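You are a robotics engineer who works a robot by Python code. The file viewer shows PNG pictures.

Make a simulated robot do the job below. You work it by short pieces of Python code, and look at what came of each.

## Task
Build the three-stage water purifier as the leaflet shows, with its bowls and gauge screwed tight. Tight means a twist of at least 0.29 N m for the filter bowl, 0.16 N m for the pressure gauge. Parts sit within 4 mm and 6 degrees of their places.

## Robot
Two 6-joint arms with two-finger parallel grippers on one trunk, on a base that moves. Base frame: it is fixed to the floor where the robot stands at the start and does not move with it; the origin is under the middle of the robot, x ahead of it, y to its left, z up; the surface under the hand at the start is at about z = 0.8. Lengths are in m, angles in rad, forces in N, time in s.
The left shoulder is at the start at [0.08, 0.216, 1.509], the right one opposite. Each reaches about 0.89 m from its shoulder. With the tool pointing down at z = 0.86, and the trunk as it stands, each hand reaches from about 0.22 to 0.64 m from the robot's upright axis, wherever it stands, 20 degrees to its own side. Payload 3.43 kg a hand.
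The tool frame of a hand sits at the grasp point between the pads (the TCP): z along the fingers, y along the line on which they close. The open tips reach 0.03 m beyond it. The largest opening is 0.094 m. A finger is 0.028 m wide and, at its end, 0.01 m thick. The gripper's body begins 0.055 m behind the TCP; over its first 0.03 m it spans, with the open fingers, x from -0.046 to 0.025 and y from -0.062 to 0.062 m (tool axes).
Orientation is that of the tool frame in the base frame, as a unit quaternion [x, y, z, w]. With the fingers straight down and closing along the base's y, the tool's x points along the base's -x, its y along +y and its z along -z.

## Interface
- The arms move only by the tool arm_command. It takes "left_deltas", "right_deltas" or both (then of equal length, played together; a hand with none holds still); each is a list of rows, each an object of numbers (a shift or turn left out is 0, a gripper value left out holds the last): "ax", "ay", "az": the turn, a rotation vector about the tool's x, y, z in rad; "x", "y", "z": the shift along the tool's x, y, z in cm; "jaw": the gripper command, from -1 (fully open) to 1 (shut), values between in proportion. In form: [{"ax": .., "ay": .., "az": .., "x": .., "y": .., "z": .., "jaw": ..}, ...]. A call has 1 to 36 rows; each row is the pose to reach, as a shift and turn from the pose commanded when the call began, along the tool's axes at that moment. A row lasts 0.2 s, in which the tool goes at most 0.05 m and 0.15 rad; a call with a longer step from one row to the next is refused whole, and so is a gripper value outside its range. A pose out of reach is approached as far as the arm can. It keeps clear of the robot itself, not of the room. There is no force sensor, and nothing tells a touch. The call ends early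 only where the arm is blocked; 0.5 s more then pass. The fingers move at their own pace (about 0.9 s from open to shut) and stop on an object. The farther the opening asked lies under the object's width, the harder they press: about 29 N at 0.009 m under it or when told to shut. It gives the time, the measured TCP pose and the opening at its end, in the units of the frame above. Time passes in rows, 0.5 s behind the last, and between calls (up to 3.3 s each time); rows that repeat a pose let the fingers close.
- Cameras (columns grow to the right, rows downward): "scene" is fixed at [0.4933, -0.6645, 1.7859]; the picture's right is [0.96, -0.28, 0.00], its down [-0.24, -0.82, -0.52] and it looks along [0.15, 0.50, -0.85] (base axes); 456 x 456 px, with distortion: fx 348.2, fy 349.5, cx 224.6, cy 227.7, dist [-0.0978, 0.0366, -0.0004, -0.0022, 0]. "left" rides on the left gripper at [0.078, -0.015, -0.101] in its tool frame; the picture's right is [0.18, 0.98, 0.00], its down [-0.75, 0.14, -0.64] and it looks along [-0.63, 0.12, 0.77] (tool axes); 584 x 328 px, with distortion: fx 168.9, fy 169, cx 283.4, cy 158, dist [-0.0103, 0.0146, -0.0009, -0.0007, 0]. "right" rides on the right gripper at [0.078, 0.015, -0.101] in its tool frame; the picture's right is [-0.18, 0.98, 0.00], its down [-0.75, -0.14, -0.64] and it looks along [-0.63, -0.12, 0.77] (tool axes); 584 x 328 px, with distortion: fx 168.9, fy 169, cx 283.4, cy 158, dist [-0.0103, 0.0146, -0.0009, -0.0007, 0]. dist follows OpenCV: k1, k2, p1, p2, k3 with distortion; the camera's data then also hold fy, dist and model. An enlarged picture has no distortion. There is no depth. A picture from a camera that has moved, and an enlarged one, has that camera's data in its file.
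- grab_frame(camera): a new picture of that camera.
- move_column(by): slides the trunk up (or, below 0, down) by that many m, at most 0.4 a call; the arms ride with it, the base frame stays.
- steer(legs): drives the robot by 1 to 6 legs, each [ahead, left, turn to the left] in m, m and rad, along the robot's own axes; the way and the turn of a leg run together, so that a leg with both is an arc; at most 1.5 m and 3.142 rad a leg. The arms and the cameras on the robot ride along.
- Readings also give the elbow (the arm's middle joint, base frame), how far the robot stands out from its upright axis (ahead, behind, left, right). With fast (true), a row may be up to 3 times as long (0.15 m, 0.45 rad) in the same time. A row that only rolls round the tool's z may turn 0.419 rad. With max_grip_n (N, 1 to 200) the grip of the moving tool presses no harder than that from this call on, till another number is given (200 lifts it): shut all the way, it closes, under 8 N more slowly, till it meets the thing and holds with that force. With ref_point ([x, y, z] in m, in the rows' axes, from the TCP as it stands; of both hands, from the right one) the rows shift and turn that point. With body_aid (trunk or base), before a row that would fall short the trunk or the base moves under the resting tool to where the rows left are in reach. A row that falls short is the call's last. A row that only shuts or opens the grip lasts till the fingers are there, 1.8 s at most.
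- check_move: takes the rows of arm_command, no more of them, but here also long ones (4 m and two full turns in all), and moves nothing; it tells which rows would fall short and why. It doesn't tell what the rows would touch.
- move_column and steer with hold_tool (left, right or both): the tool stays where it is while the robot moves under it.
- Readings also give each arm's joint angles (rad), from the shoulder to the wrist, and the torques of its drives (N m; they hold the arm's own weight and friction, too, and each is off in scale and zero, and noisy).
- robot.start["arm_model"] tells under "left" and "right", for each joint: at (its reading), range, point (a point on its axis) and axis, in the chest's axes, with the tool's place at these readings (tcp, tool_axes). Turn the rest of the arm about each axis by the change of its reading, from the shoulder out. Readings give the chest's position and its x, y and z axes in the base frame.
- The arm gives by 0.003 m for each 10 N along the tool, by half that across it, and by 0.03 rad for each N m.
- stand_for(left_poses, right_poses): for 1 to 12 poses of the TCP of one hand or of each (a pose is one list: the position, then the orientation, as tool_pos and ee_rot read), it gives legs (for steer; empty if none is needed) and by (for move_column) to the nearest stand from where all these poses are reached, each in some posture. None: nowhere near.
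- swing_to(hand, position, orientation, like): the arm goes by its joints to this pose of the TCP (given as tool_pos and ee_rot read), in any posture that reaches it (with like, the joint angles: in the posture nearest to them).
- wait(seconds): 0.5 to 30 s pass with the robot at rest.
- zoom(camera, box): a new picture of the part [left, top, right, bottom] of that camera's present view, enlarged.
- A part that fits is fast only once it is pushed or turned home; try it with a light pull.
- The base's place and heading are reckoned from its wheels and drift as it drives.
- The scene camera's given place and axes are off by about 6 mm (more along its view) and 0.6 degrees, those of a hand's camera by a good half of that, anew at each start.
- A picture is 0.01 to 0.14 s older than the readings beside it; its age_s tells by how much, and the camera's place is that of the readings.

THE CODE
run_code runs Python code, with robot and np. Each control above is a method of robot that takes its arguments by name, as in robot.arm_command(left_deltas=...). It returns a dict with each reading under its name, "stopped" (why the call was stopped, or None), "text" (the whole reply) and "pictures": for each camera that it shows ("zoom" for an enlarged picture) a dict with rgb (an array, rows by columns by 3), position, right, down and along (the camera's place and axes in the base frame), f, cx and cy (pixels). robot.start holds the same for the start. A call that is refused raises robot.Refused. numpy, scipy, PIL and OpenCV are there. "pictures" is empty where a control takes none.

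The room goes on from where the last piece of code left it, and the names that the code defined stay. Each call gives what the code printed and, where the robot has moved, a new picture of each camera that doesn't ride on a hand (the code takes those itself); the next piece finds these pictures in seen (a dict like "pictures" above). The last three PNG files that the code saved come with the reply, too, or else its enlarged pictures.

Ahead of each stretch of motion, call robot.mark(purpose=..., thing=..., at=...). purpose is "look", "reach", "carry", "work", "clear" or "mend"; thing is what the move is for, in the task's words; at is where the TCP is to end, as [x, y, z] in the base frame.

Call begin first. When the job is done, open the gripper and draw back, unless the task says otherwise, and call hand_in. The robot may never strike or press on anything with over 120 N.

Request:
begin()

```text
The code runs in /workdir/runs/start0.
t: 0.0
left_tool_pos: [0.5282, 0.0693, 1.033]
left_ee_rot: [-0.001, 1.0, 0.0, 0.0]
left_gripper_width: 0.0939
left_joint angles: [-0.318, 0.342, 0.0, 1.525, 0.0, -1.868, 0.318]
left_joint torques: [0.46, 18.73, 0.33, 5.92, 0.03, 0.04, -0.08]
left_elbow: [0.2269, 0.167, 1.1798]
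right_tool_pos: [0.5209, -0.3697, 1.0754]
right_ee_rot: [0.0, 1.0, 0.0, -0.001]
right_gripper_width: 0.094
right_joint angles: [0.337, 0.36, 0.0, 1.642, 0.0, -2.002, -0.337]
right_joint torques: [-1.1, 13.85, 0.36, 8.19, 0.06, -0.03, -0.04]
right_elbow: [0.2322, -0.2683, 1.1818]
trunk travel left (down, up): [-0.84, 0.0]
robot x, y, heading: [0.0038, -0.0004, -0.007]
stands out: [0.575, 0.332, 0.304, 0.432]
chest position: [0.0002, 0.0001, 1.5082]
chest axes: [[1.0, 0.0, -0.0002], [0.0, 1.0, 0.0001], [0.0002, -0.0001, 1.0]]
at 0 s; pictures: scene
```

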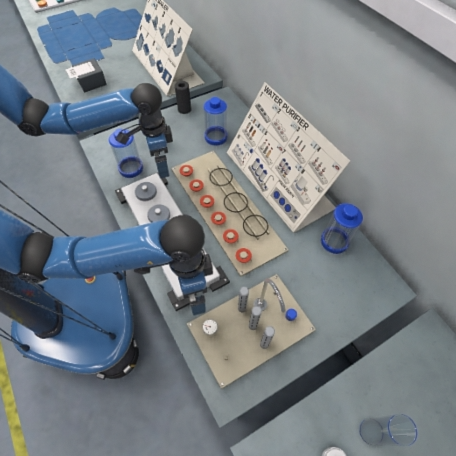

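```python
from PIL import Image
import cv2
print(robot.start.keys())
print(robot.start['text'])
print(robot.start['arm_model'])
def save(p,name,s=1):
    im=Image.fromarray(p['rgb'])
    if s!=1: im=im.resize((int(im.width*s),int(im.height*s)),Image.LANCZOS)
    im.save(name)
z=robot.zoom(camera='scene',box=[220,78,360,235])['pictures']['zoom']
print(z['rgb'].shape,{k:v for k,v in z.items() if k!='rgb'})
save(z,'leaf.png',2)
L=robot.grab_frame(camera='left')['pictures']['left']; save(L,'L.png',2)
R=robot.grab_frame(camera='right')['pictures']['right']; save(R,'R.png',2)
print({k:v for k,v in L.items() if k!='rgb'})
```

```text
dict_keys(['stopped', 'text', 't', 'left_tool_pos', 'left_ee_rot', 'left_gripper_width', 'left_joint angles', 'left_joint torques', 'left_elbow', 'right_tool_pos', 'right_ee_rot', 'right_gripper_width', 'right_joint angles', 'right_joint torques', 'right_elbow', 'trunk travel left (down, up)', 'robot x, y, heading', 'stands out', 'chest position', 'chest axes', 'pictures', 'arm_model'])
t: 0.0
left_tool_pos: [0.5282, 0.0693, 1.033]
left_ee_rot: [-0.001, 1.0, 0.0, 0.0]
left_gripper_width: 0.0939
left_joint angles: [-0.318, 0.342, 0.0, 1.525, 0.0, -1.868, 0.318]
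left_joint torques: [0.46, 18.73, 0.33, 5.92, 0.03, 0.04, -0.08]
left_elbow: [0.2269, 0.167, 1.1798]
right_tool_pos: [0.5209, -0.3697, 1.0754]
right_ee_rot: [0.0, 1.0, 0.0, -0.001]
right_gripper_width: 0.094
right_joint angles: [0.337, 0.36, 0.0, 1.642, 0.0, -2.002, -0.337]
right_joint torques: [-1.1, 13.85, 0.36, 8.19, 0.06, -0.03, -0.04]
right_elbow: [0.2322, -0.2683, 1.1818]
trunk travel left (down, up): [-0.84, 0.0]
robot x, y, heading: [0.0038, -0.0004, -0.007]
stands out: [0.575, 0.332, 0.304, 0.432]
chest position: [0.0002, 0.0001, 1.5082]
chest axes: [[1.0, 0.0, -0.0002], [0.0, 1.0, 0.0001], [0.0002, -0.0001, 1.0]]
{'left': {'at': [-0.31765, 0.34121, 0.0, 1.52612, 0.0, -1.86733, 0.31765], 'range': [[-1.8675, 1.8675], [-1.15192, 2.16421], [0.0, 0.0], [0.03491, 2.56563], [-2.86234, 2.86234], [-2.00713, 2.00713], [-3.00197, 3.00197]], 'point': [[0.0796, 0.2157, 0.1021], [0.0796, 0.2157, 0.0002], [0.1142, 0.2044, -0.1022], [0.2281, 0.1669, -0.3289], [0.3307, 0.1332, -0.3346], [0.5268, 0.0687, -0.2714], [0.5269, 0.0687, -0.3414]], 'axis': [[-0.0002, 0.0001, 1.0], [-0.3123, -0.95, 0.0], [0.0, 0.0, 0.0], [-0.3123, -0.95, 0.0], [-0.9084, 0.2986, -0.2926], [-0.3123, -0.95, 0.0], [-0.0003, 0.0001, 1.0]], 'slides': [False, False, False, False, False, False, False], 'tcp': [0.5269, 0.0687, -0.4764], 'tool_axes': [[-1.0, 0.0, -0.0003], [0.0, 1.0, -0.0001], [0.0003, -0.0001, -1.0]]}, 'right': {'at': [0.33685, 0.35936, 0.0, 1.64253, 0.0, -2.00189, -0.33685], 'range': [[-1.8675, 1.8675], [-1.15192, 2.16421], [0.0, 0.0], [0.03491, 2.56563], [-2.86234, 2.86234], [-2.00713, 2.00713], [-3.00197, 3.00197]], 'point': [[0.0796, -0.2155, 0.1021], [0.0796, -0.2155, 0.0002], [0.1157, -0.2282, -0.1015], [0.2327, -0.2691, -0.326], [0.3344, -0.3048, -0.3171], [0.5195, -0.3696, -0.2268], [0.5196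, -0.3696, -0.2968]], 'axis': [[0.0002, -0.0001, -1.0], [-0.3306, -0.9438, 0.0], [0.0, 0.0, 0.0], [-0.3306, -0.9438, 0.0], [0.8573, -0.3003, 0.4181], [-0.3306, -0.9438, 0.0], [0.0002, -0.0001, -1.0]], 'slides': [False, False, False, False, False, False, False], 'tcp': [0.5196, -0.3697, -0.4318], 'tool_axes': [[-1.0, 0.0001, -0.0002], [0.0001, 1.0, -0.0001], [0.0002, -0.0001, -1.0]]}}
(456, 456, 3) {'position': array([ 0.4933, -0.6645,  1.7859]), 'right': array([ 0.9586, -0.2847,  0.    ]), 'down': array([-0.2426, -0.8169, -0.5233]), 'along': array([ 0.149 ,  0.5016, -0.8522]), 'f': 984.0, 'cx': 36.3, 'cy': 435.0, 'age_s': 0.1}
{'position': array([0.4493, 0.0521, 1.1318]), 'right': array([-1.837e-01,  9.830e-01,  3.000e-04]), 'down': array([0.7529, 0.1405, 0.643 ]), 'along': array([ 0.632 ,  0.1184, -0.7659]), 'f': 168.9, 'cx': 283.4, 'cy': 158.0, 'fy': 169.0, 'dist': array([-0.0103,  0.0146, -0.0009, -0.0007,  0.    ]), 'model': 'radial', 'age_s': 0.126}
at 0 s; pictures: leaf.png, L.png, R.png
```

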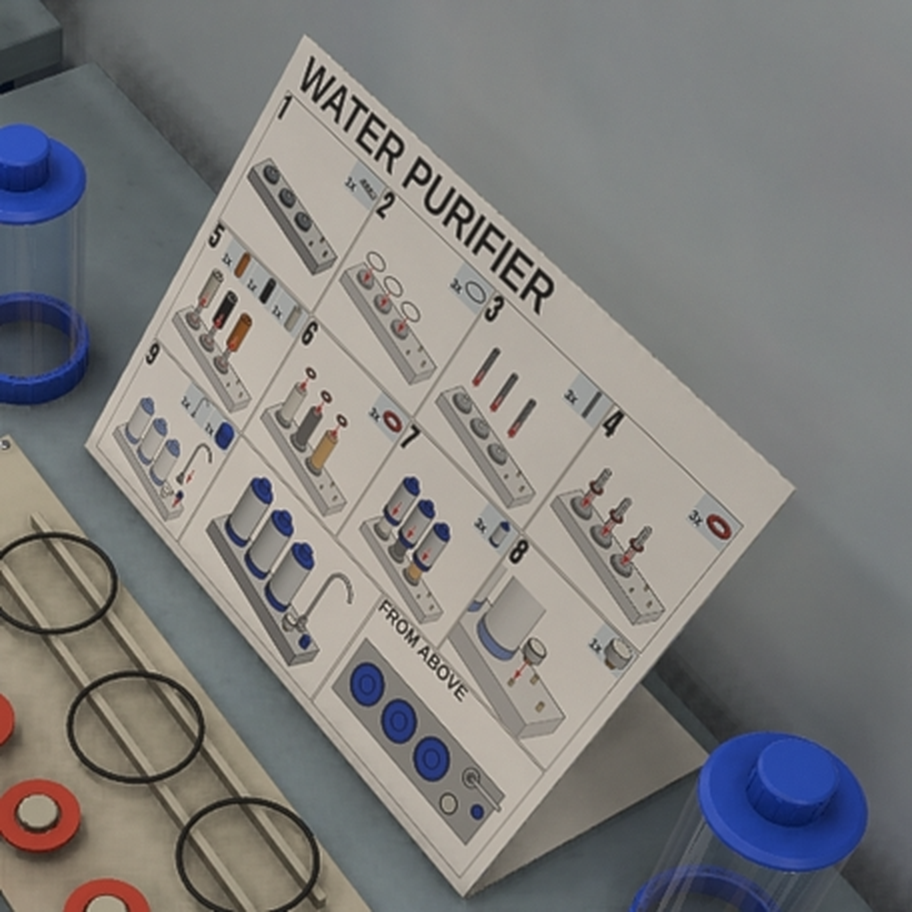

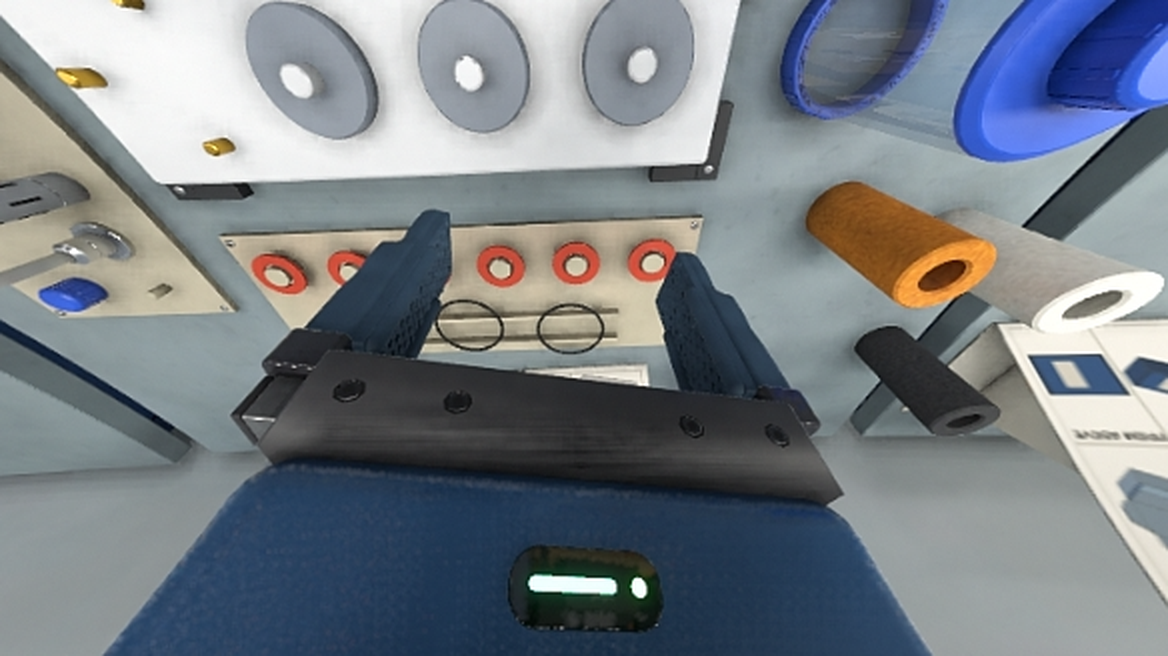

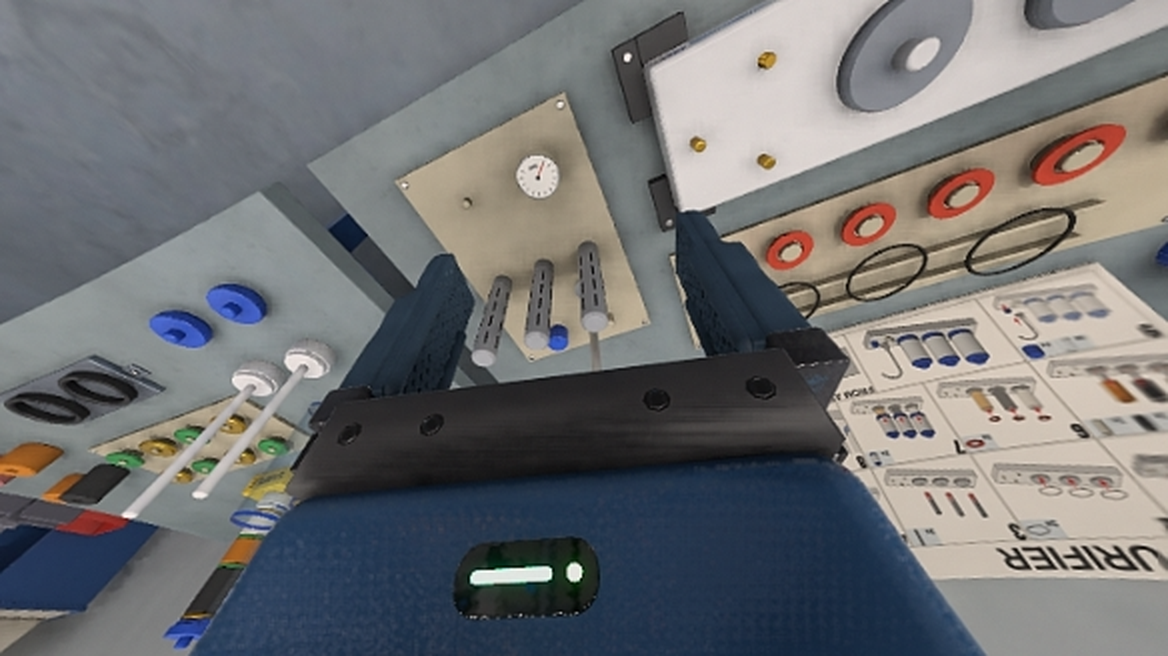

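```python
def cam_ray(p,u,v):
    # pixel -> world direction
    u=np.atleast_1d(u).astype(float); v=np.atleast_1d(v).astype(float)
    if 'dist' in p and p.get('dist') is not None:
        K=np.array([[p['f'],0,p['cx']],[0,p.get('fy',p['f']),p['cy']],[0,0,1.]])
        n=cv2.undistortPoints(np.stack([u,v],1).reshape(-1,1,2),K,np.array(p['dist'])).reshape(-1,2)
    else:
        n=np.stack([(u-p['cx'])/p['f'],(v-p['cy'])/p['f']],1)
    d=n[:,:1]*np.array(p['right'])+n[:,1:]*np.array(p['down'])+np.array(p['along'])
    return d
def proj(p,P):
    P=np.atleast_2d(P)-np.array(p['position'])
    x=P@np.array(p['right']);y=P@np.array(p['down']);z=P@np.array(p['along'])
    a=x/z;b=y/z
    if 'dist' in p and p.get('dist') is not None:
        k1,k2,p1,p2,k3=p['dist'];r2=a*a+b*b;r=1+k1*r2+k2*r2*r2+k3*r2**3
        a,b=a*r+2*p1*a*b+p2*(r2+2*a*a), b*r+p1*(r2+2*b*b)+2*p2*a*b
    return np.stack([p['f']*a+p['cx'],p.get('fy',p['f'])*b+p['cy']],1)
def on_z(p,u,v,z):
    d=cam_ray(p,u,v);o=np.array(p['position'])
    t=(z-o[2])/d[:,2]
    r=o+d*t[:,None]
    return r[0] if len(r)==1 else r
# leaflet mosaics
S0=robot.grab_frame(camera='scene')['pictures']['scene']
zl=z
cor=np.array([[304,36],[794,488],[463,897],[86,446]])/2.
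dirs=cam_ray(zl,cor[:,0],cor[:,1])
tiles=[]
for bx in [[222,78,298,154],[280,110,356,186],[222,125,298,201],[255,155,331,231],[250,100,326,176],[270,135,346,211]]:
    tiles.append(robot.zoom(camera='scene',box=bx)['pictures']['zoom'])
W,H=1600,1200
acc=np.zeros((H,W,3));cnt=np.zeros((H,W,1))
for t in tiles:
    uv=proj(t,np.array(t['position'])+dirs)
    M=cv2.getPerspectiveTransform(uv.astype(np.float32),np.float32([[0,0],[W,0],[W,H],[0,H]]))
    w=cv2.warpPerspective(t['rgb'],M,(W,H),flags=cv2.INTER_CUBIC)
    m=cv2.warpPerspective(np.pad(np.ones((450,450),np.float32),3),M,(W,H))>0.99
    acc+=w*m[...,None];cnt+=m[...,None]
rect=(acc/np.maximum(cnt,1)).astype(np.uint8)
Image.fromarray(rect).save('rect.png')
```

```text
at 0 s; pictures: rect.png
```

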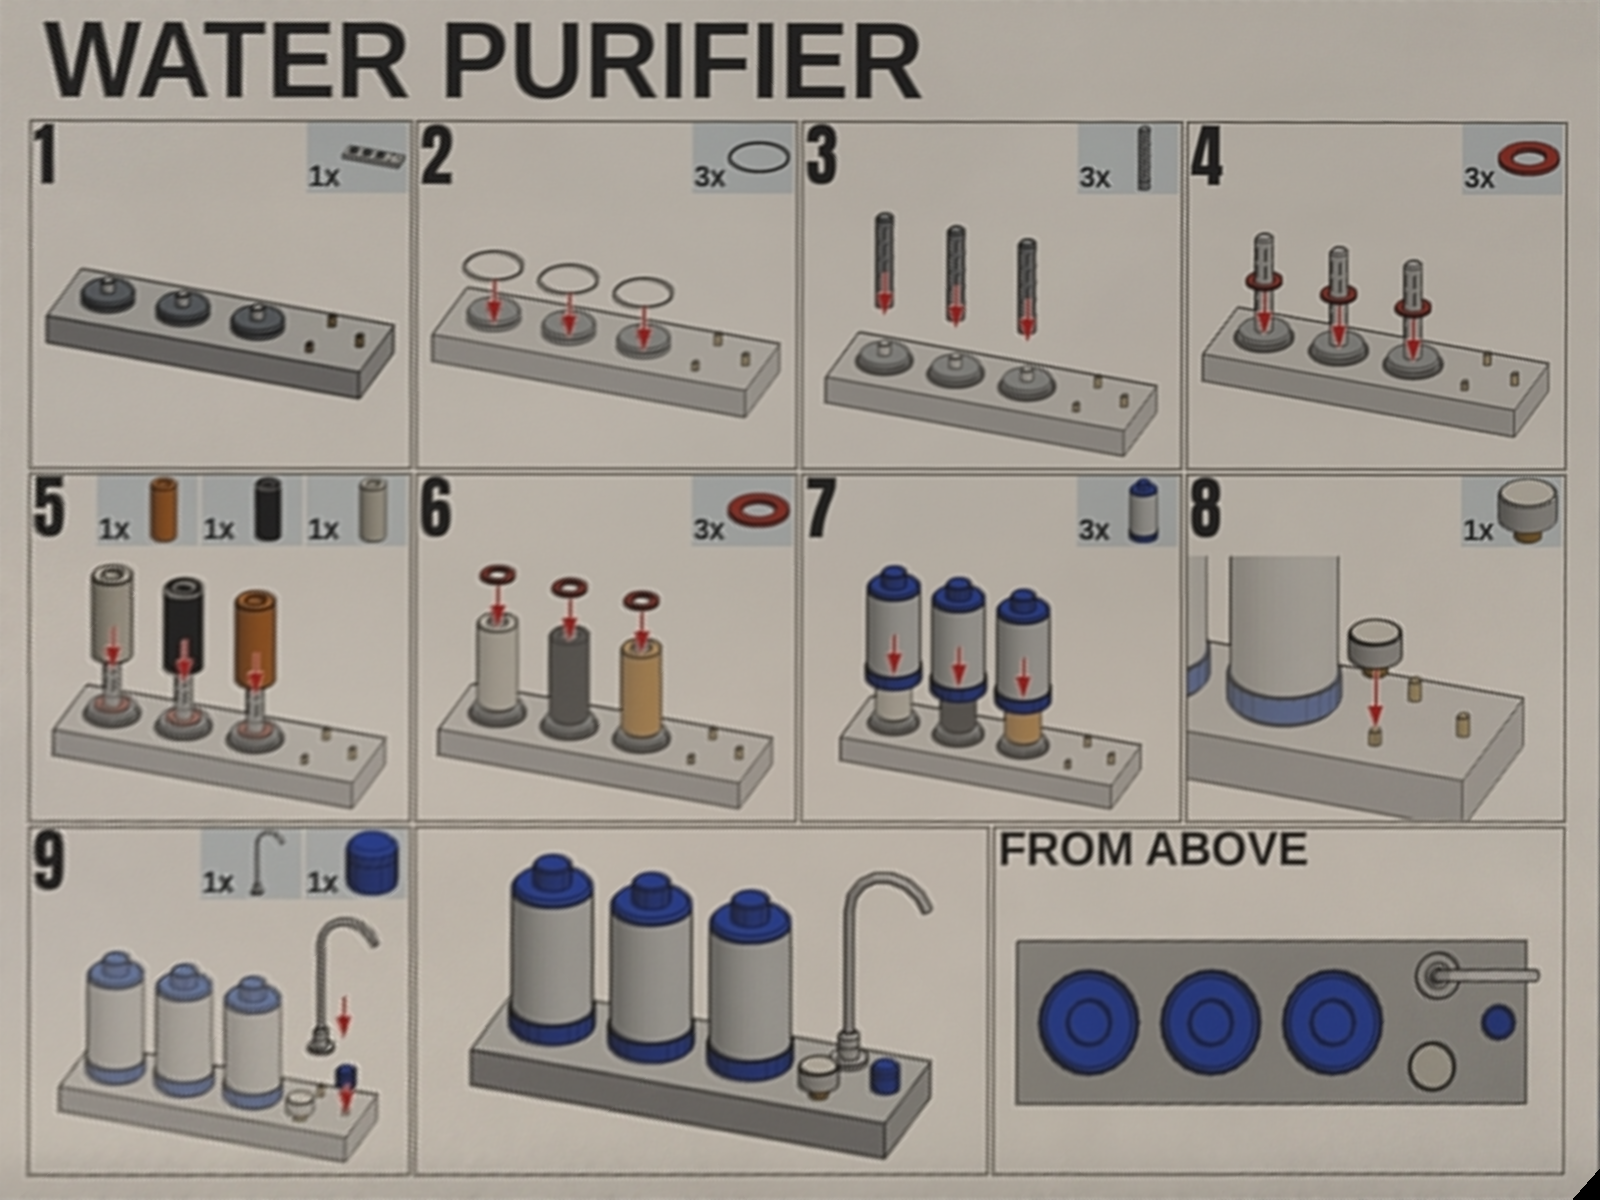

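```python
def Z(cam,box,name=None,s=2):
    p=robot.zoom(camera=cam,box=[int(round(b)) for b in box])['pictures']['zoom']
    if name: save(p,name,s)
    return p
za=Z('scene',[180,260,330,410],'a.png')
zb=Z('scene',[100,150,290,340],'b.png')
zc=Z('scene',[90,70,240,220],'c.png')
```

```text
at 0 s; pictures: a.png, b.png, c.png
```

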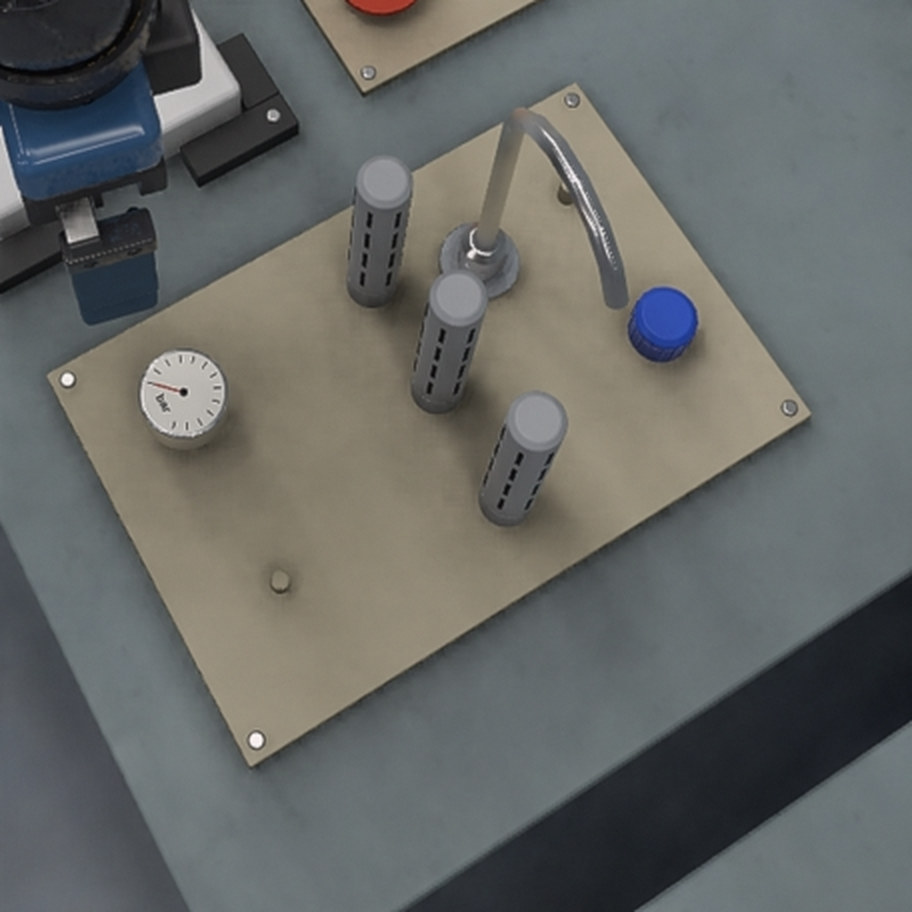

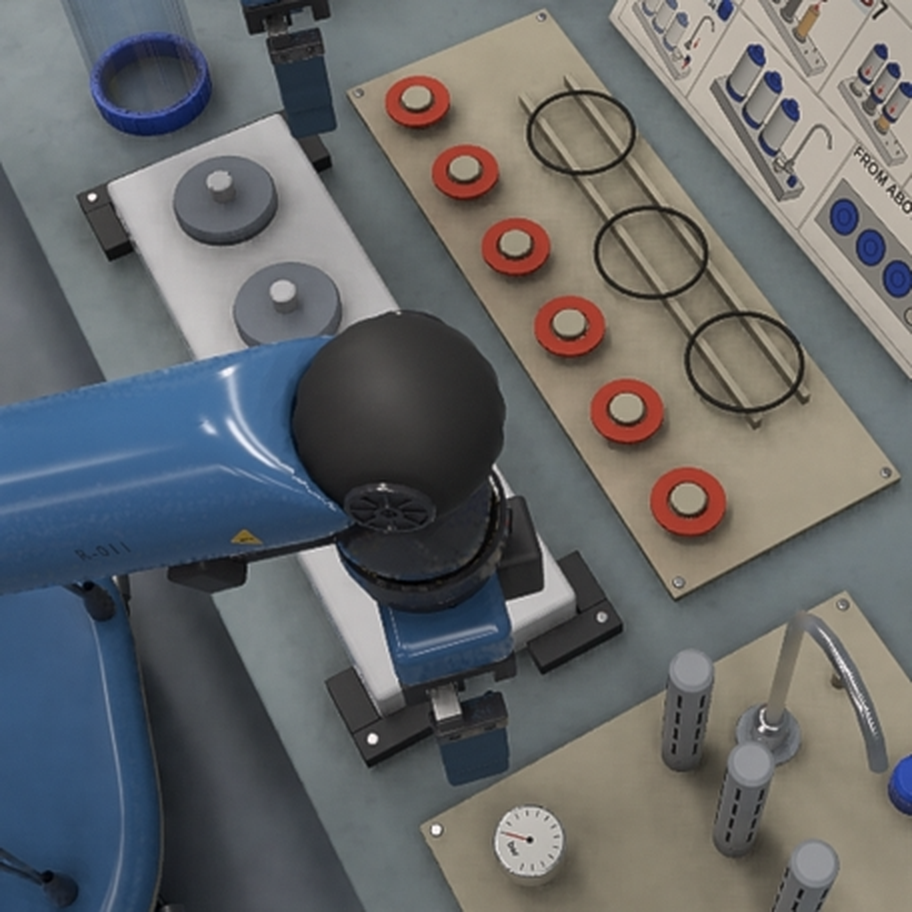

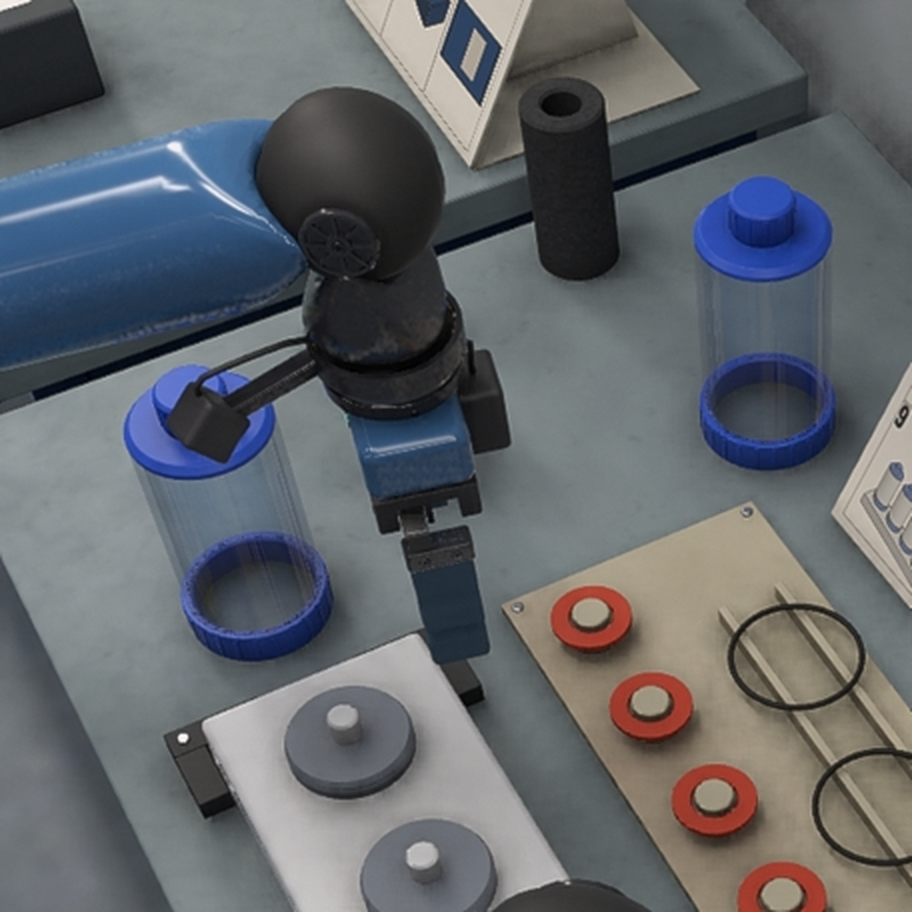

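```python
zl1=Z('left',[0,0,200,200],'a.png')
zl2=Z('left',[190,0,390,200],'b.png')
zl3=Z('left',[364,0,584,220],'c.png')
for p in (zl1,zl2,zl3): print(p['rgb'].shape,{k:v for k,v in p.items() if k!='rgb'})
```

```text
(327, 584, 3) {'position': array([0.4493, 0.0521, 1.1318]), 'right': array([-1.837e-01,  9.830e-01,  3.000e-04]), 'down': array([0.7529, 0.1405, 0.643 ]), 'along': array([ 0.632 ,  0.1184, -0.7659]), 'f': 278.7, 'cx': 501.9, 'cy': 257.8, 'age_s': 0.126}
(327, 584, 3) {'position': array([0.4493, 0.0521, 1.1318]), 'right': array([-1.837e-01,  9.830e-01,  3.000e-04]), 'down': array([0.7529, 0.1405, 0.643 ]), 'along': array([ 0.632 ,  0.1184, -0.7659]), 'f': 277.4, 'cx': 280.8, 'cy': 258.0, 'age_s': 0.126}
(327, 584, 3) {'position': array([0.4493, 0.0521, 1.1318]), 'right': array([-1.837e-01,  9.830e-01,  3.000e-04]), 'down': array([0.7529, 0.1405, 0.643 ]), 'along': array([ 0.632 ,  0.1184, -0.7659]), 'f': 252.7, 'cx': 128.7, 'cy': 234.1, 'age_s': 0.126}
at 0 s; pictures: a.png, b.png, c.png
```

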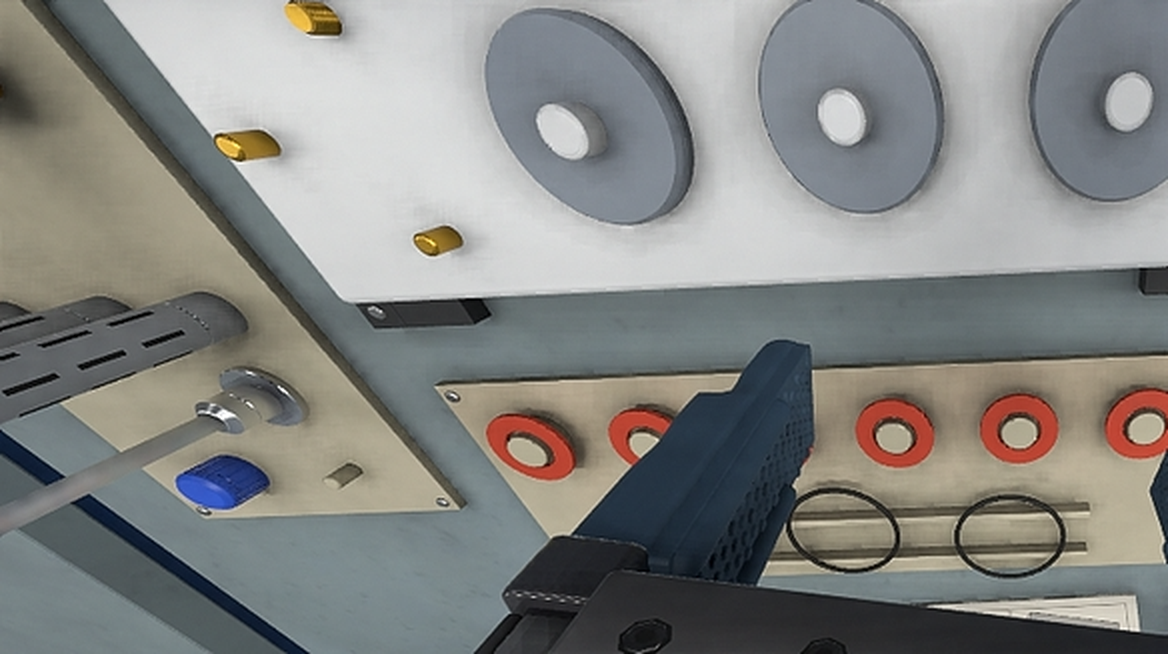

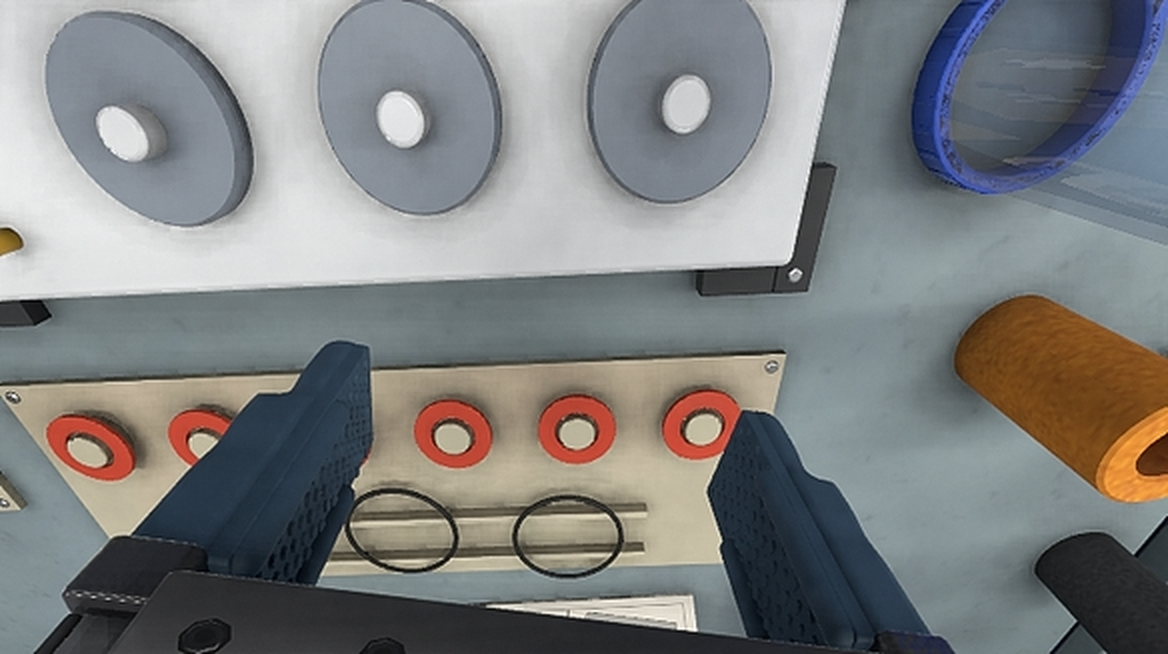

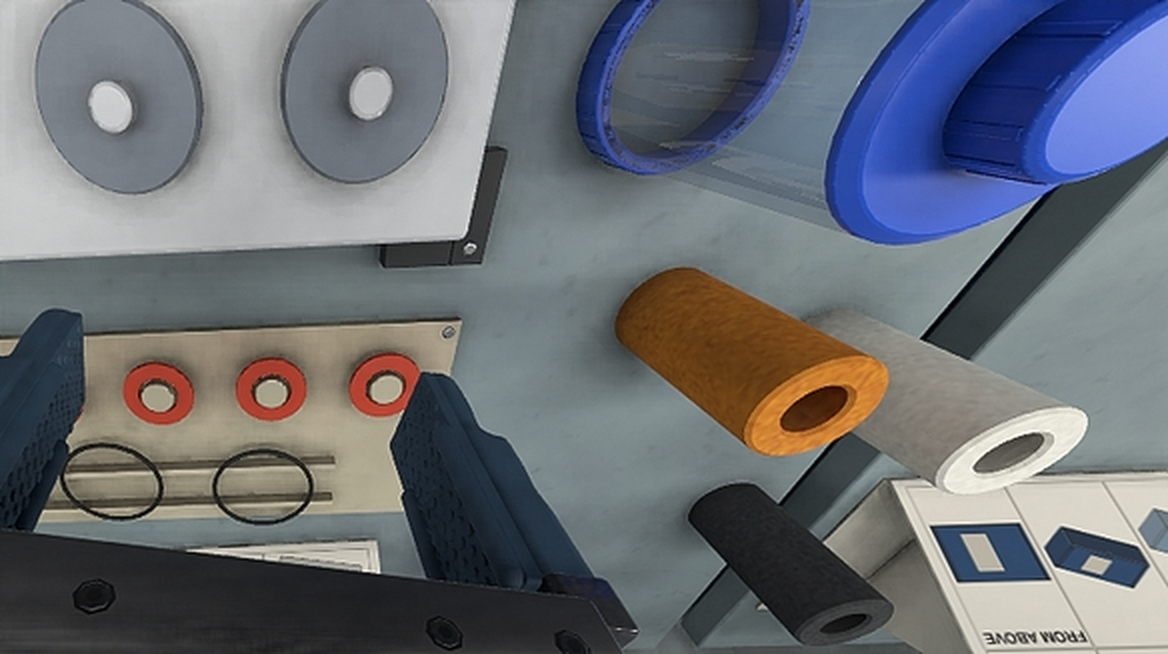

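```python
zr1=Z('right',[180,20,350,190],'a.png')
zr2=Z('right',[295,0,465,170],'b.png')
zr3=Z('right',[414,0,584,170],'c.png')
for p in (zr1,zr2,zr3): print(p['rgb'].shape,{k:v for k,v in p.items() if k!='rgb'})
```

```text
(327, 584, 3) {'position': array([ 0.4432, -0.3545,  1.1784]), 'right': array([0.1846, 0.9828, 0.0016]), 'down': array([ 0.7532, -0.1425,  0.6421]), 'along': array([ 0.6313, -0.1173, -0.7667]), 'f': 325.8, 'cx': 327.3, 'cy': 265.3, 'age_s': 0.125}
(327, 584, 3) {'position': array([ 0.4432, -0.3545,  1.1784]), 'right': array([0.1846, 0.9828, 0.0016]), 'down': array([ 0.7532, -0.1425,  0.6421]), 'along': array([ 0.6313, -0.1173, -0.7667]), 'f': 326.6, 'cx': 106.0, 'cy': 303.8, 'age_s': 0.125}
(327, 584, 3) {'position': array([ 0.4432, -0.3545,  1.1784]), 'right': array([0.1846, 0.9828, 0.0016]), 'down': array([ 0.7532, -0.1425,  0.6421]), 'along': array([ 0.6313, -0.1173, -0.7667]), 'f': 330.3, 'cx': -11.2, 'cy': 303.5, 'age_s': 0.125}
at 0 s; pictures: a.png, b.png, c.png
```

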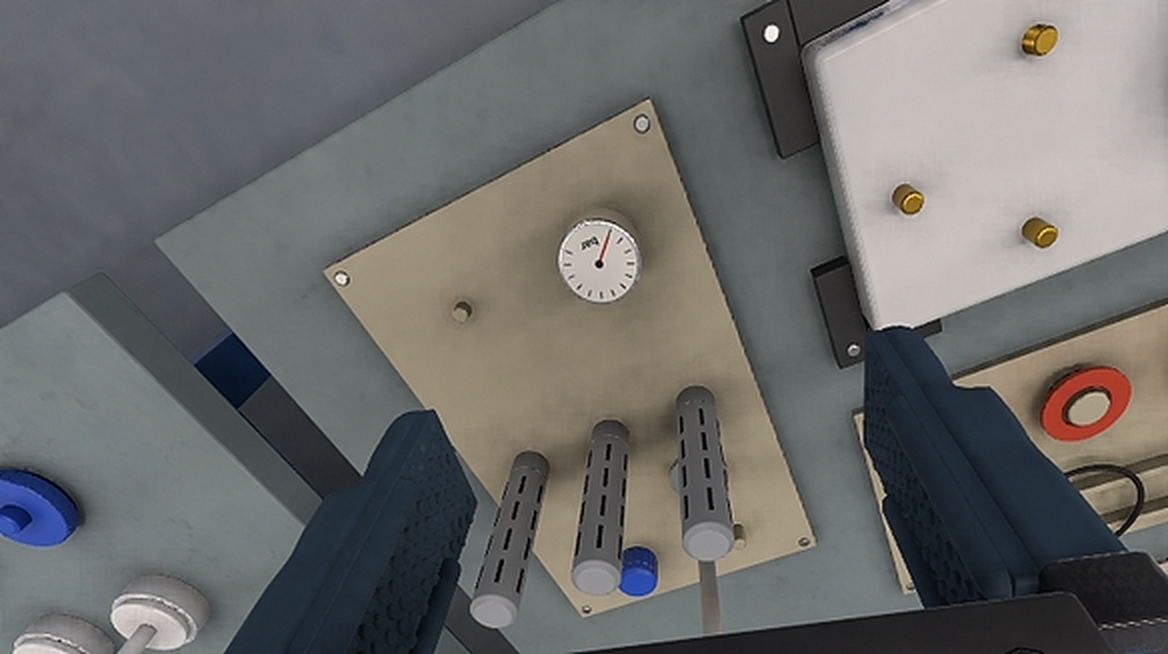

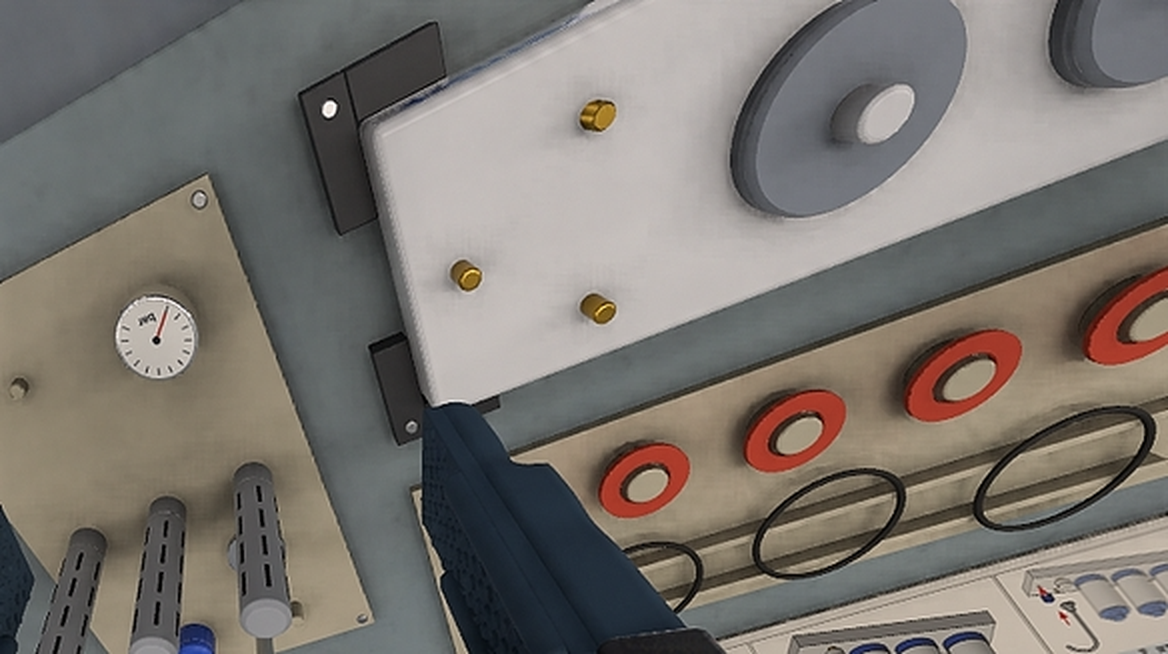

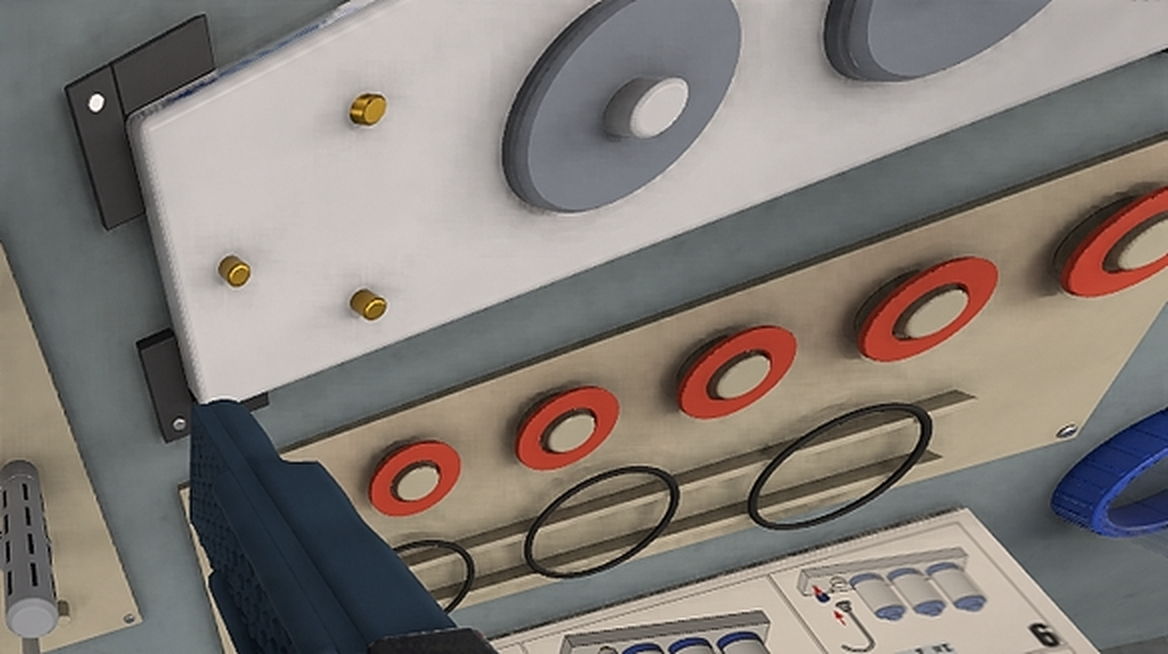

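```python
from scipy.optimize import least_squares
from scipy.spatial.transform import Rotation as Rot
np.set_printoptions(precision=4,suppress=True,linewidth=160)
obs=[]
def add(cam,p,d):
    for k,(X,Y) in d.items(): obs.append((cam,p,k,X/2-0.5,Y/2-0.5))
add('s',za,dict(b1nl=(68,380),b1nr=(256,741),b1fl=(572,100),b1fr=(790,408),b2nr=(368,73),kfr=(273,116),gauge=(184,392),t1=(384,182),t2=(457,296),t3=(538,420),cap=(665,315)))
add('s',zb,dict(b2nl=(359,93),b2fl=(542,17),b2fr=(885,472),w1=(417,97),w2=(464,168),w3=(515,243),w4=(569,323),w5=(626,407),w6=(688,499),knl=(92,197),knr=(373,739),p1=(219,180),p2=(284,291)))
add('l',zl1,dict(kfr=(376,312),b2nr=(452,397),b1fl=(442,502),w6=(527,450),w3=(894,436),w2=(1019,431),w1=(1145,427),p3=(563,131),p2=(842,117),p1=(1129,101),bg=(300,17),bc=(230,146),bf=(427,242)))
add('l',zl2,dict(b2nl=(771,366)))
add('r',zr1,dict(b1nl=(642,124),b1nr=(342,278),b1fl=(804,542),b1fr=(586,610),gauge=(599,264),t1=(708,541),t2=(596,577),t3=(493,611),cap=(639,583),knr=(771,33),kfr=(853,350),bg=(1043,40),bc=(911,201),bf=(1044,235)))
add('r',zr3,dict(w6=(417,482),w5=(571,431),w4=(744,374),w3=(937,314),p3=(659,107),b2fl=(1066,431)))
from collections import Counter
c=Counter(o[2] for o in obs); names=[k for k in c if c[k]>1]
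def corr(p,e):
    # e: 3 shift, 3 rot, in camera axes
    A=np.stack([p['right'],p['down'],p['along']],1)
    u,s,vt=np.linalg.svd(A);A=u@vt
    q=dict(p); q['position']=np.array(p['position'])+A@e[:3]
    B=A@Rot.from_rotvec(e[3:6]).as_matrix()
    q['right'],q['down'],q['along']=B.T
    return q
def tri(lst):
    A=np.zeros((3,3));b=np.zeros(3)
    for p,u,v in lst:
        d=cam_ray(p,u,v)[0];d/=np.linalg.norm(d);M=np.eye(3)-np.outer(d,d);A+=M;b+=M@np.array(p['position'])
    return np.linalg.solve(A,b)
P0=np.array([tri([(o[1],o[3],o[4]) for o in obs if o[2]==n]) for n in names])
ci={'s':0,'l':1,'r':2}
def res(x):
    E=x[:18].reshape(3,6);P=x[18:].reshape(-1,3);r=[]
    for cam,p,k,u,v in obs:
        if k in names: r+=list((proj(corr(p,E[ci[cam]]),P[names.index(k)])[0]-[u,v])/0.5)
    r+=list(E[0]/[.004,.004,.006,.007,.007,.007])+list(E[1]/([.002]*3+[.004]*3))+list(E[2]/([.002]*3+[.004]*3))
    for grp in (['b1nl','b1nr','b1fl','b1fr','b2nr','b2nl','b2fl'],['w1','w2','w3','w4','w5','w6'],['p1','p2','p3'],['t1','t2','t3']):
        zz=np.array([P[names.index(k),2] for k in grp]); r+=list((zz-zz.mean())/0.0003)
    return np.array(r)
s=least_squares(res,np.r_[np.zeros(18),P0.ravel()])
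E0=s.x[:18].reshape(3,6);print(E0, np.sqrt(np.mean(s.fun**2)))
PT={n:p for n,p in zip(names,s.x[18:].reshape(-1,3))}
for n,p0 in zip(names,P0): print(n,PT[n],p0)
```

```text
[[-0.0327  0.0287  0.0169  0.0439  0.03   -0.0359]
 [ 0.004   0.0181 -0.0111  0.0353  0.0018 -0.0248]
 [-0.0019 -0.0066  0.0138 -0.0359  0.0072  0.0108]] 10.734661363721779
b1nl [ 0.498  -0.3664  0.8398] [ 0.4853 -0.3714  0.825 ]
b1nr [ 0.5359 -0.5298  0.8385] [ 0.5267 -0.5464  0.8163]
b1fl [ 0.7666 -0.2943  0.8386] [ 0.7673 -0.3033  0.817 ]
b1fr [ 0.8059 -0.4639  0.8394] [ 0.8049 -0.4802  0.8209]
b2nr [ 0.6723 -0.2482  0.8393] [ 0.6714 -0.2578  0.8161]
kfr [ 0.623  -0.269   0.8431] [ 0.6187 -0.2708  0.8234]
gauge [ 0.5383 -0.3957  0.8876] [ 0.5339 -0.4016  0.8585]
t1 [ 0.6302 -0.363   0.9692] [ 0.6331 -0.3678  0.9577]
t2 [ 0.6435 -0.4151  0.9686] [ 0.6475 -0.4232  0.9549]
t3 [ 0.6581 -0.469   0.9679] [ 0.6628 -0.4805  0.9524]
cap [ 0.7553 -0.4163  0.871 ] [ 0.7585 -0.4278  0.8466]
b2nl [0.5587 0.201  0.8391] [0.5587 0.1909 0.8342]
b2fl [0.7289 0.2122 0.8376] [0.7132 0.2212 0.8312]
w1 [0.5916 0.1613 0.8733] [0.5977 0.1613 0.8484]
w2 [0.6096 0.0911 0.8729] [0.6165 0.0906 0.8425]
w3 [0.6198 0.0278 0.8753] [0.6166 0.018  0.8712]
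w4 [ 0.6356 -0.0384  0.8736] [ 0.6232 -0.0746  0.8943]
w5 [ 0.6535 -0.1076  0.8729] [ 0.6478 -0.1255  0.8713]
w6 [ 0.6733 -0.1808  0.8735] [ 0.6731 -0.1874  0.8562]
knr [ 0.4735 -0.3216  0.898 ] [ 0.4618 -0.3123  0.8407]
p1 [0.4507 0.1033 0.8799] [0.4486 0.0987 0.8774]
p2 [ 0.4779 -0.0052  0.8806] [ 0.4738 -0.0051  0.875 ]
p3 [ 0.5138 -0.1243  0.878 ] [ 0.5042 -0.1099  0.873 ]
bg [ 0.4962 -0.2198  0.8677] [ 0.4881 -0.2058  0.8549]
bc [ 0.5444 -0.2641  0.8734] [ 0.5376 -0.2548  0.8586]
bf [ 0.5716 -0.2036  0.8667] [ 0.5636 -0.1931  0.8581]
at 0 s; pictures: none, as the robot has not moved
```

```python
ren={'w6':'w5','w5':'w4','w4':'w3','w3':'w2'}
obs=[(o[0],o[1],ren.get(o[2],o[2]) if o[0]=='r' else o[2],o[3],o[4]) for o in obs]
c=Counter(o[2] for o in obs); names=[k for k in c if c[k]>1]
P0=np.array([tri([(o[1],o[3],o[4]) for o in obs if o[2]==n]) for n in names])
s=least_squares(res,np.r_[np.zeros(18),P0.ravel()])
E0=s.x[:18].reshape(3,6);print(E0, np.sqrt(np.mean(s.fun**2)))
PT={n:p for n,p in zip(names,s.x[18:].reshape(-1,3))}
for n,p0 in zip(names,P0): print(n,PT[n],p0,[(o[0],np.round(proj(corr(o[1],E0[ci[o[0]]]),PT[n])[0]-o[3:5],1)) for o in obs if o[2]==n])
```

```text
[[ 0.0056  0.0038  0.003   0.0051  0.0055  0.0012]
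 [ 0.0005  0.0001 -0.0011 -0.0006  0.0005  0.0014]
 [ 0.0006 -0.0005 -0.0003 -0.0012 -0.0034 -0.0023]] 0.38317604281027706
b1nl [ 0.4915 -0.3707  0.8132] [ 0.4853 -0.3714  0.825 ] [('s', array([ 0.2, -0.2])), ('r', array([-0.2, -0.2]))]
b1nr [ 0.5323 -0.5479  0.8132] [ 0.5267 -0.5464  0.8163] [('s', array([ 0.2, -0.1])), ('r', array([-0.1, -0.2]))]
b1fl [ 0.7739 -0.305   0.8132] [ 0.7673 -0.3033  0.817 ] [('s', array([-0.1,  0.3])), ('l', array([0.2, 0.2])), ('r', array([0.1, 0. ]))]
b1fr [ 0.8157 -0.4822  0.8132] [ 0.8049 -0.4802  0.8209] [('s', array([-0. ,  0.2])), ('r', array([0.3, 0.1]))]
b2nr [ 0.6785 -0.2601  0.8132] [ 0.6714 -0.2578  0.8161] [('s', array([ 0.2, -0.1])), ('l', array([-0. , -0.3]))]
kfr [ 0.6236 -0.2719  0.82  ] [ 0.6187 -0.2708  0.8234] [('s', array([ 0.3, -0.1])), ('l', array([-0.1, -0.2])), ('r', array([ 0.1, -0.1]))]
gauge [ 0.5413 -0.4017  0.8468] [ 0.5339 -0.4016  0.8585] [('s', array([ 0.1, -0.1])), ('r', array([-0.1, -0.1]))]
t1 [ 0.6439 -0.3673  0.9467] [ 0.6331 -0.3678  0.9577] [('s', array([-0. , -0.1])), ('r', array([-0.1,  0. ]))]
t2 [ 0.6572 -0.4244  0.9467] [ 0.6475 -0.4232  0.9549] [('s', array([-0. ,  0.2])), ('r', array([0.2, 0.1]))]
t3 [ 0.6714 -0.4828  0.9467] [ 0.6628 -0.4805  0.9524] [('s', array([-0.1,  0.3])), ('r', array([0.3, 0.2]))]
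cap [ 0.7697 -0.4291  0.8371] [ 0.7585 -0.4278  0.8466] [('s', array([ 0.1, -0.3])), ('r', array([-0.4, -0.2]))]
b2nl [0.5704 0.2053 0.8132] [0.5587 0.1909 0.8342] [('s', array([-0. , -0.3])), ('l', array([-0.1, -0.1]))]
b2fl [0.7277 0.2413 0.8131] [0.7132 0.2212 0.8312] [('s', array([-0.2,  0.2])), ('r', array([0.1, 0.3]))]
w1 [0.6104 0.1721 0.8308] [0.5977 0.1613 0.8484] [('s', array([0. , 0.1])), ('l', array([0.1, 0. ]))]
w2 [0.628  0.0955 0.8309] [0.6203 0.0907 0.8394] [('s', array([ 0.2, -0.2])), ('l', array([0.1, 0.4])), ('r', array([-0.3, -0.6]))]
w3 [0.6452 0.0186 0.8308] [0.6385 0.0164 0.8369] [('s', array([-0.4, -0. ])), ('l', array([ 0.1, -0.1])), ('r', array([-0.1,  0.4]))]
w4 [ 0.6632 -0.0587  0.8308] [ 0.6481 -0.0754  0.8552] [('s', array([-0.3,  0.1])), ('r', array([0. , 0.3]))]
w5 [ 0.6814 -0.1355  0.8308] [ 0.6652 -0.1487  0.8556] [('s', array([0.1, 0.4])), ('r', array([0.3, 0.1]))]
w6 [ 0.6993 -0.2127  0.8308] [ 0.6916 -0.2103  0.8336] [('s', array([-0.2,  0. ])), ('l', array([-0.1,  0.3]))]
knr [ 0.4677 -0.3083  0.8212] [ 0.4618 -0.3123  0.8407] [('s', array([ 0.1, -0. ])), ('r', array([-0., -0.]))]
p1 [0.4549 0.1015 0.8716] [0.4486 0.0987 0.8774] [('s', array([ 0.3, -0.2])), ('l', array([-0. , -0.1]))]
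p2 [ 0.4798 -0.0047  0.8715] [ 0.4738 -0.0051  0.875 ] [('s', array([-0.3, -0.3])), ('l', array([-0.2,  0.1]))]
p3 [ 0.5039 -0.1104  0.8717] [ 0.5042 -0.1099  0.873 ] [('l', array([0.1, 0.1])), ('r', array([-0.1, -0.1]))]
bg [ 0.4877 -0.2064  0.854 ] [ 0.4881 -0.2058  0.8549] [('l', array([ 0. , -0.1])), ('r', array([0. , 0.1]))]
bc [ 0.5373 -0.2554  0.8579] [ 0.5376 -0.2548  0.8586] [('l', array([ 0. , -0.1])), ('r', array([0. , 0.2]))]
bf [ 0.5634 -0.1937  0.8573] [ 0.5636 -0.1931  0.8581] [('l', array([-0. ,  0.2])), ('r', array([-0. , -0.2]))]
at 0 s; pictures: none, as the robot has not moved
```

```python
import time
def mosaic(cam,box=None,mag=6):
    full=robot.grab_frame(camera=cam)['pictures'][cam]
    h,w=full['rgb'].shape[:2]
    if box is None: box=[0,0,w,h]
    tw,th=int(w/mag),int(h/mag)
    box=[max(0,box[0]),max(0,box[1]),min(w,box[2]),min(h,box[3])]
    def starts(a,b,t,lim):
        if b-a<=t:
            s=int(np.clip((a+b-t)/2,0,lim-t)); return [s]
        n=int(np.ceil((b-a-t)/(t*0.88)))+1
        return [int(round(v)) for v in np.linspace(a,b-t,n)]
    tl=[robot.zoom(camera=cam,box=[x,y,x+tw,y+th])['pictures']['zoom'] for y in starts(box[1],box[3],th,h) for x in starts(box[0],box[2],tw,w)]
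    F=full['f']*mag
    lo=np.min([[-t['cx']/t['f'],-t['cy']/t['f']] for t in tl],0)
    hi=np.max([[(t['rgb'].shape[1]-t['cx'])/t['f'],(t['rgb'].shape[0]-t['cy'])/t['f']] for t in tl],0)
    W,H=np.ceil((hi-lo)*F).astype(int);cx,cy=-lo*F
    acc=np.zeros((H,W,3),np.float32);cnt=np.zeros((H,W),np.float32)
    for t in tl:
        k=F/t['f'];M=np.float32([[k,0,cx-k*t['cx']],[0,k,cy-k*t['cy']]])
        hh,ww=t['rgb'].shape[:2]
        wg=np.minimum.outer(np.minimum(np.arange(hh),np.arange(hh)[::-1]),np.minimum(np.arange(ww),np.arange(ww)[::-1])).astype(np.float32).clip(0,20)
        m=cv2.warpAffine(wg,M,(W,H))
        acc+=cv2.warpAffine(t['rgb'],M,(W,H),flags=cv2.INTER_CUBIC)*m[...,None];cnt+=m
    q={k:full[k] for k in ('position','right','down','along')}
    q.update(rgb=(acc/np.maximum(cnt,1e-3)[...,None]).clip(0,255).astype(np.uint8),f=F,cx=cx,cy=cy,cam=cam)
    return q
t0=time.time()
MS0=mosaic('scene',[90,60,390,400]);print(time.time()-t0,MS0['rgb'].shape)
ML0=mosaic('left',[0,0,584,230]);MR0=mosaic('right',[170,0,584,200]);print(time.time()-t0)
ECAM={'scene':E0[0].copy(),'left':E0[1].copy(),'right':E0[2].copy()}
def C(p): return corr(p,ECAM[p['cam']])
def crop(p,P,half,name=None,out=900,circles=(),pts=()):
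    # view of radius half (m) around world point P
    q=C(p);uv=proj(q,P)[0];d=(np.array(P)-q['position'])@q['along'];r=half*q['f']/d
    k=out/(2*r);M=np.float32([[k,0,out/2-k*uv[0]],[0,k,out/2-k*uv[1]]])
    im=cv2.warpAffine(p['rgb'],M,(out,out),flags=cv2.INTER_CUBIC)
    q=dict(q);q.update(rgb=im.copy(),f=q['f']*k,cx=q['cx']*k+M[0,2],cy=q['cy']*k+M[1,2])
    for c in circles:
        a=np.linspace(0,2*np.pi,60,endpoint=False)
        for u in proj(q,np.stack([c[0]+c[3]*np.cos(a),c[1]+c[3]*np.sin(a),c[2]+0*a],1)): cv2.circle(im,tuple(np.round(u*8).astype(int)),8,(0,255,0),-1,cv2.LINE_AA,3)
    for P_ in pts:
        cv2.drawMarker(im,tuple(np.round(proj(q,P_)[0]).astype(int)),(255,0,255),cv2.MARKER_CROSS,12,1)
    if name: Image.fromarray(im).save(name)
    q['im']=im
    return q
def sheet(ims,name,cols=3):
    ims=[i['im'] if isinstance(i,dict) else i for i in ims]
    while len(ims)%cols: ims.append(np.zeros_like(ims[0]))
    Image.fromarray(np.vstack([np.hstack(ims[i:i+cols]) for i in range(0,len(ims),cols)])).save(name)
sheet([crop(MS0,PT['w3'],.045,out=520),crop(ML0,PT['w3'],.045,out=520),crop(MR0,PT['w3'],.07,out=520),crop(MS0,PT['w6'],.045,out=520),crop(ML0,PT['w6'],.055,out=520),crop(MR0,PT['w2'],.09,out=520)],'a.png')
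sheet([crop(MS0,PT['p1'],.07,out=520),crop(ML0,PT['p3'],.09,out=520),crop(MR0,PT['p3'],.1,out=520),crop(MS0,[.72,.04,.82],.06,out=520),crop(ML0,[.72,.04,.82],.06,out=520),crop(MR0,[.72,.04,.82],.1,out=520)],'b.png')
```

```text
22.462674140930176 (2126, 1877, 3)
67.64668440818787
at 0 s; pictures: a.png, b.png
```

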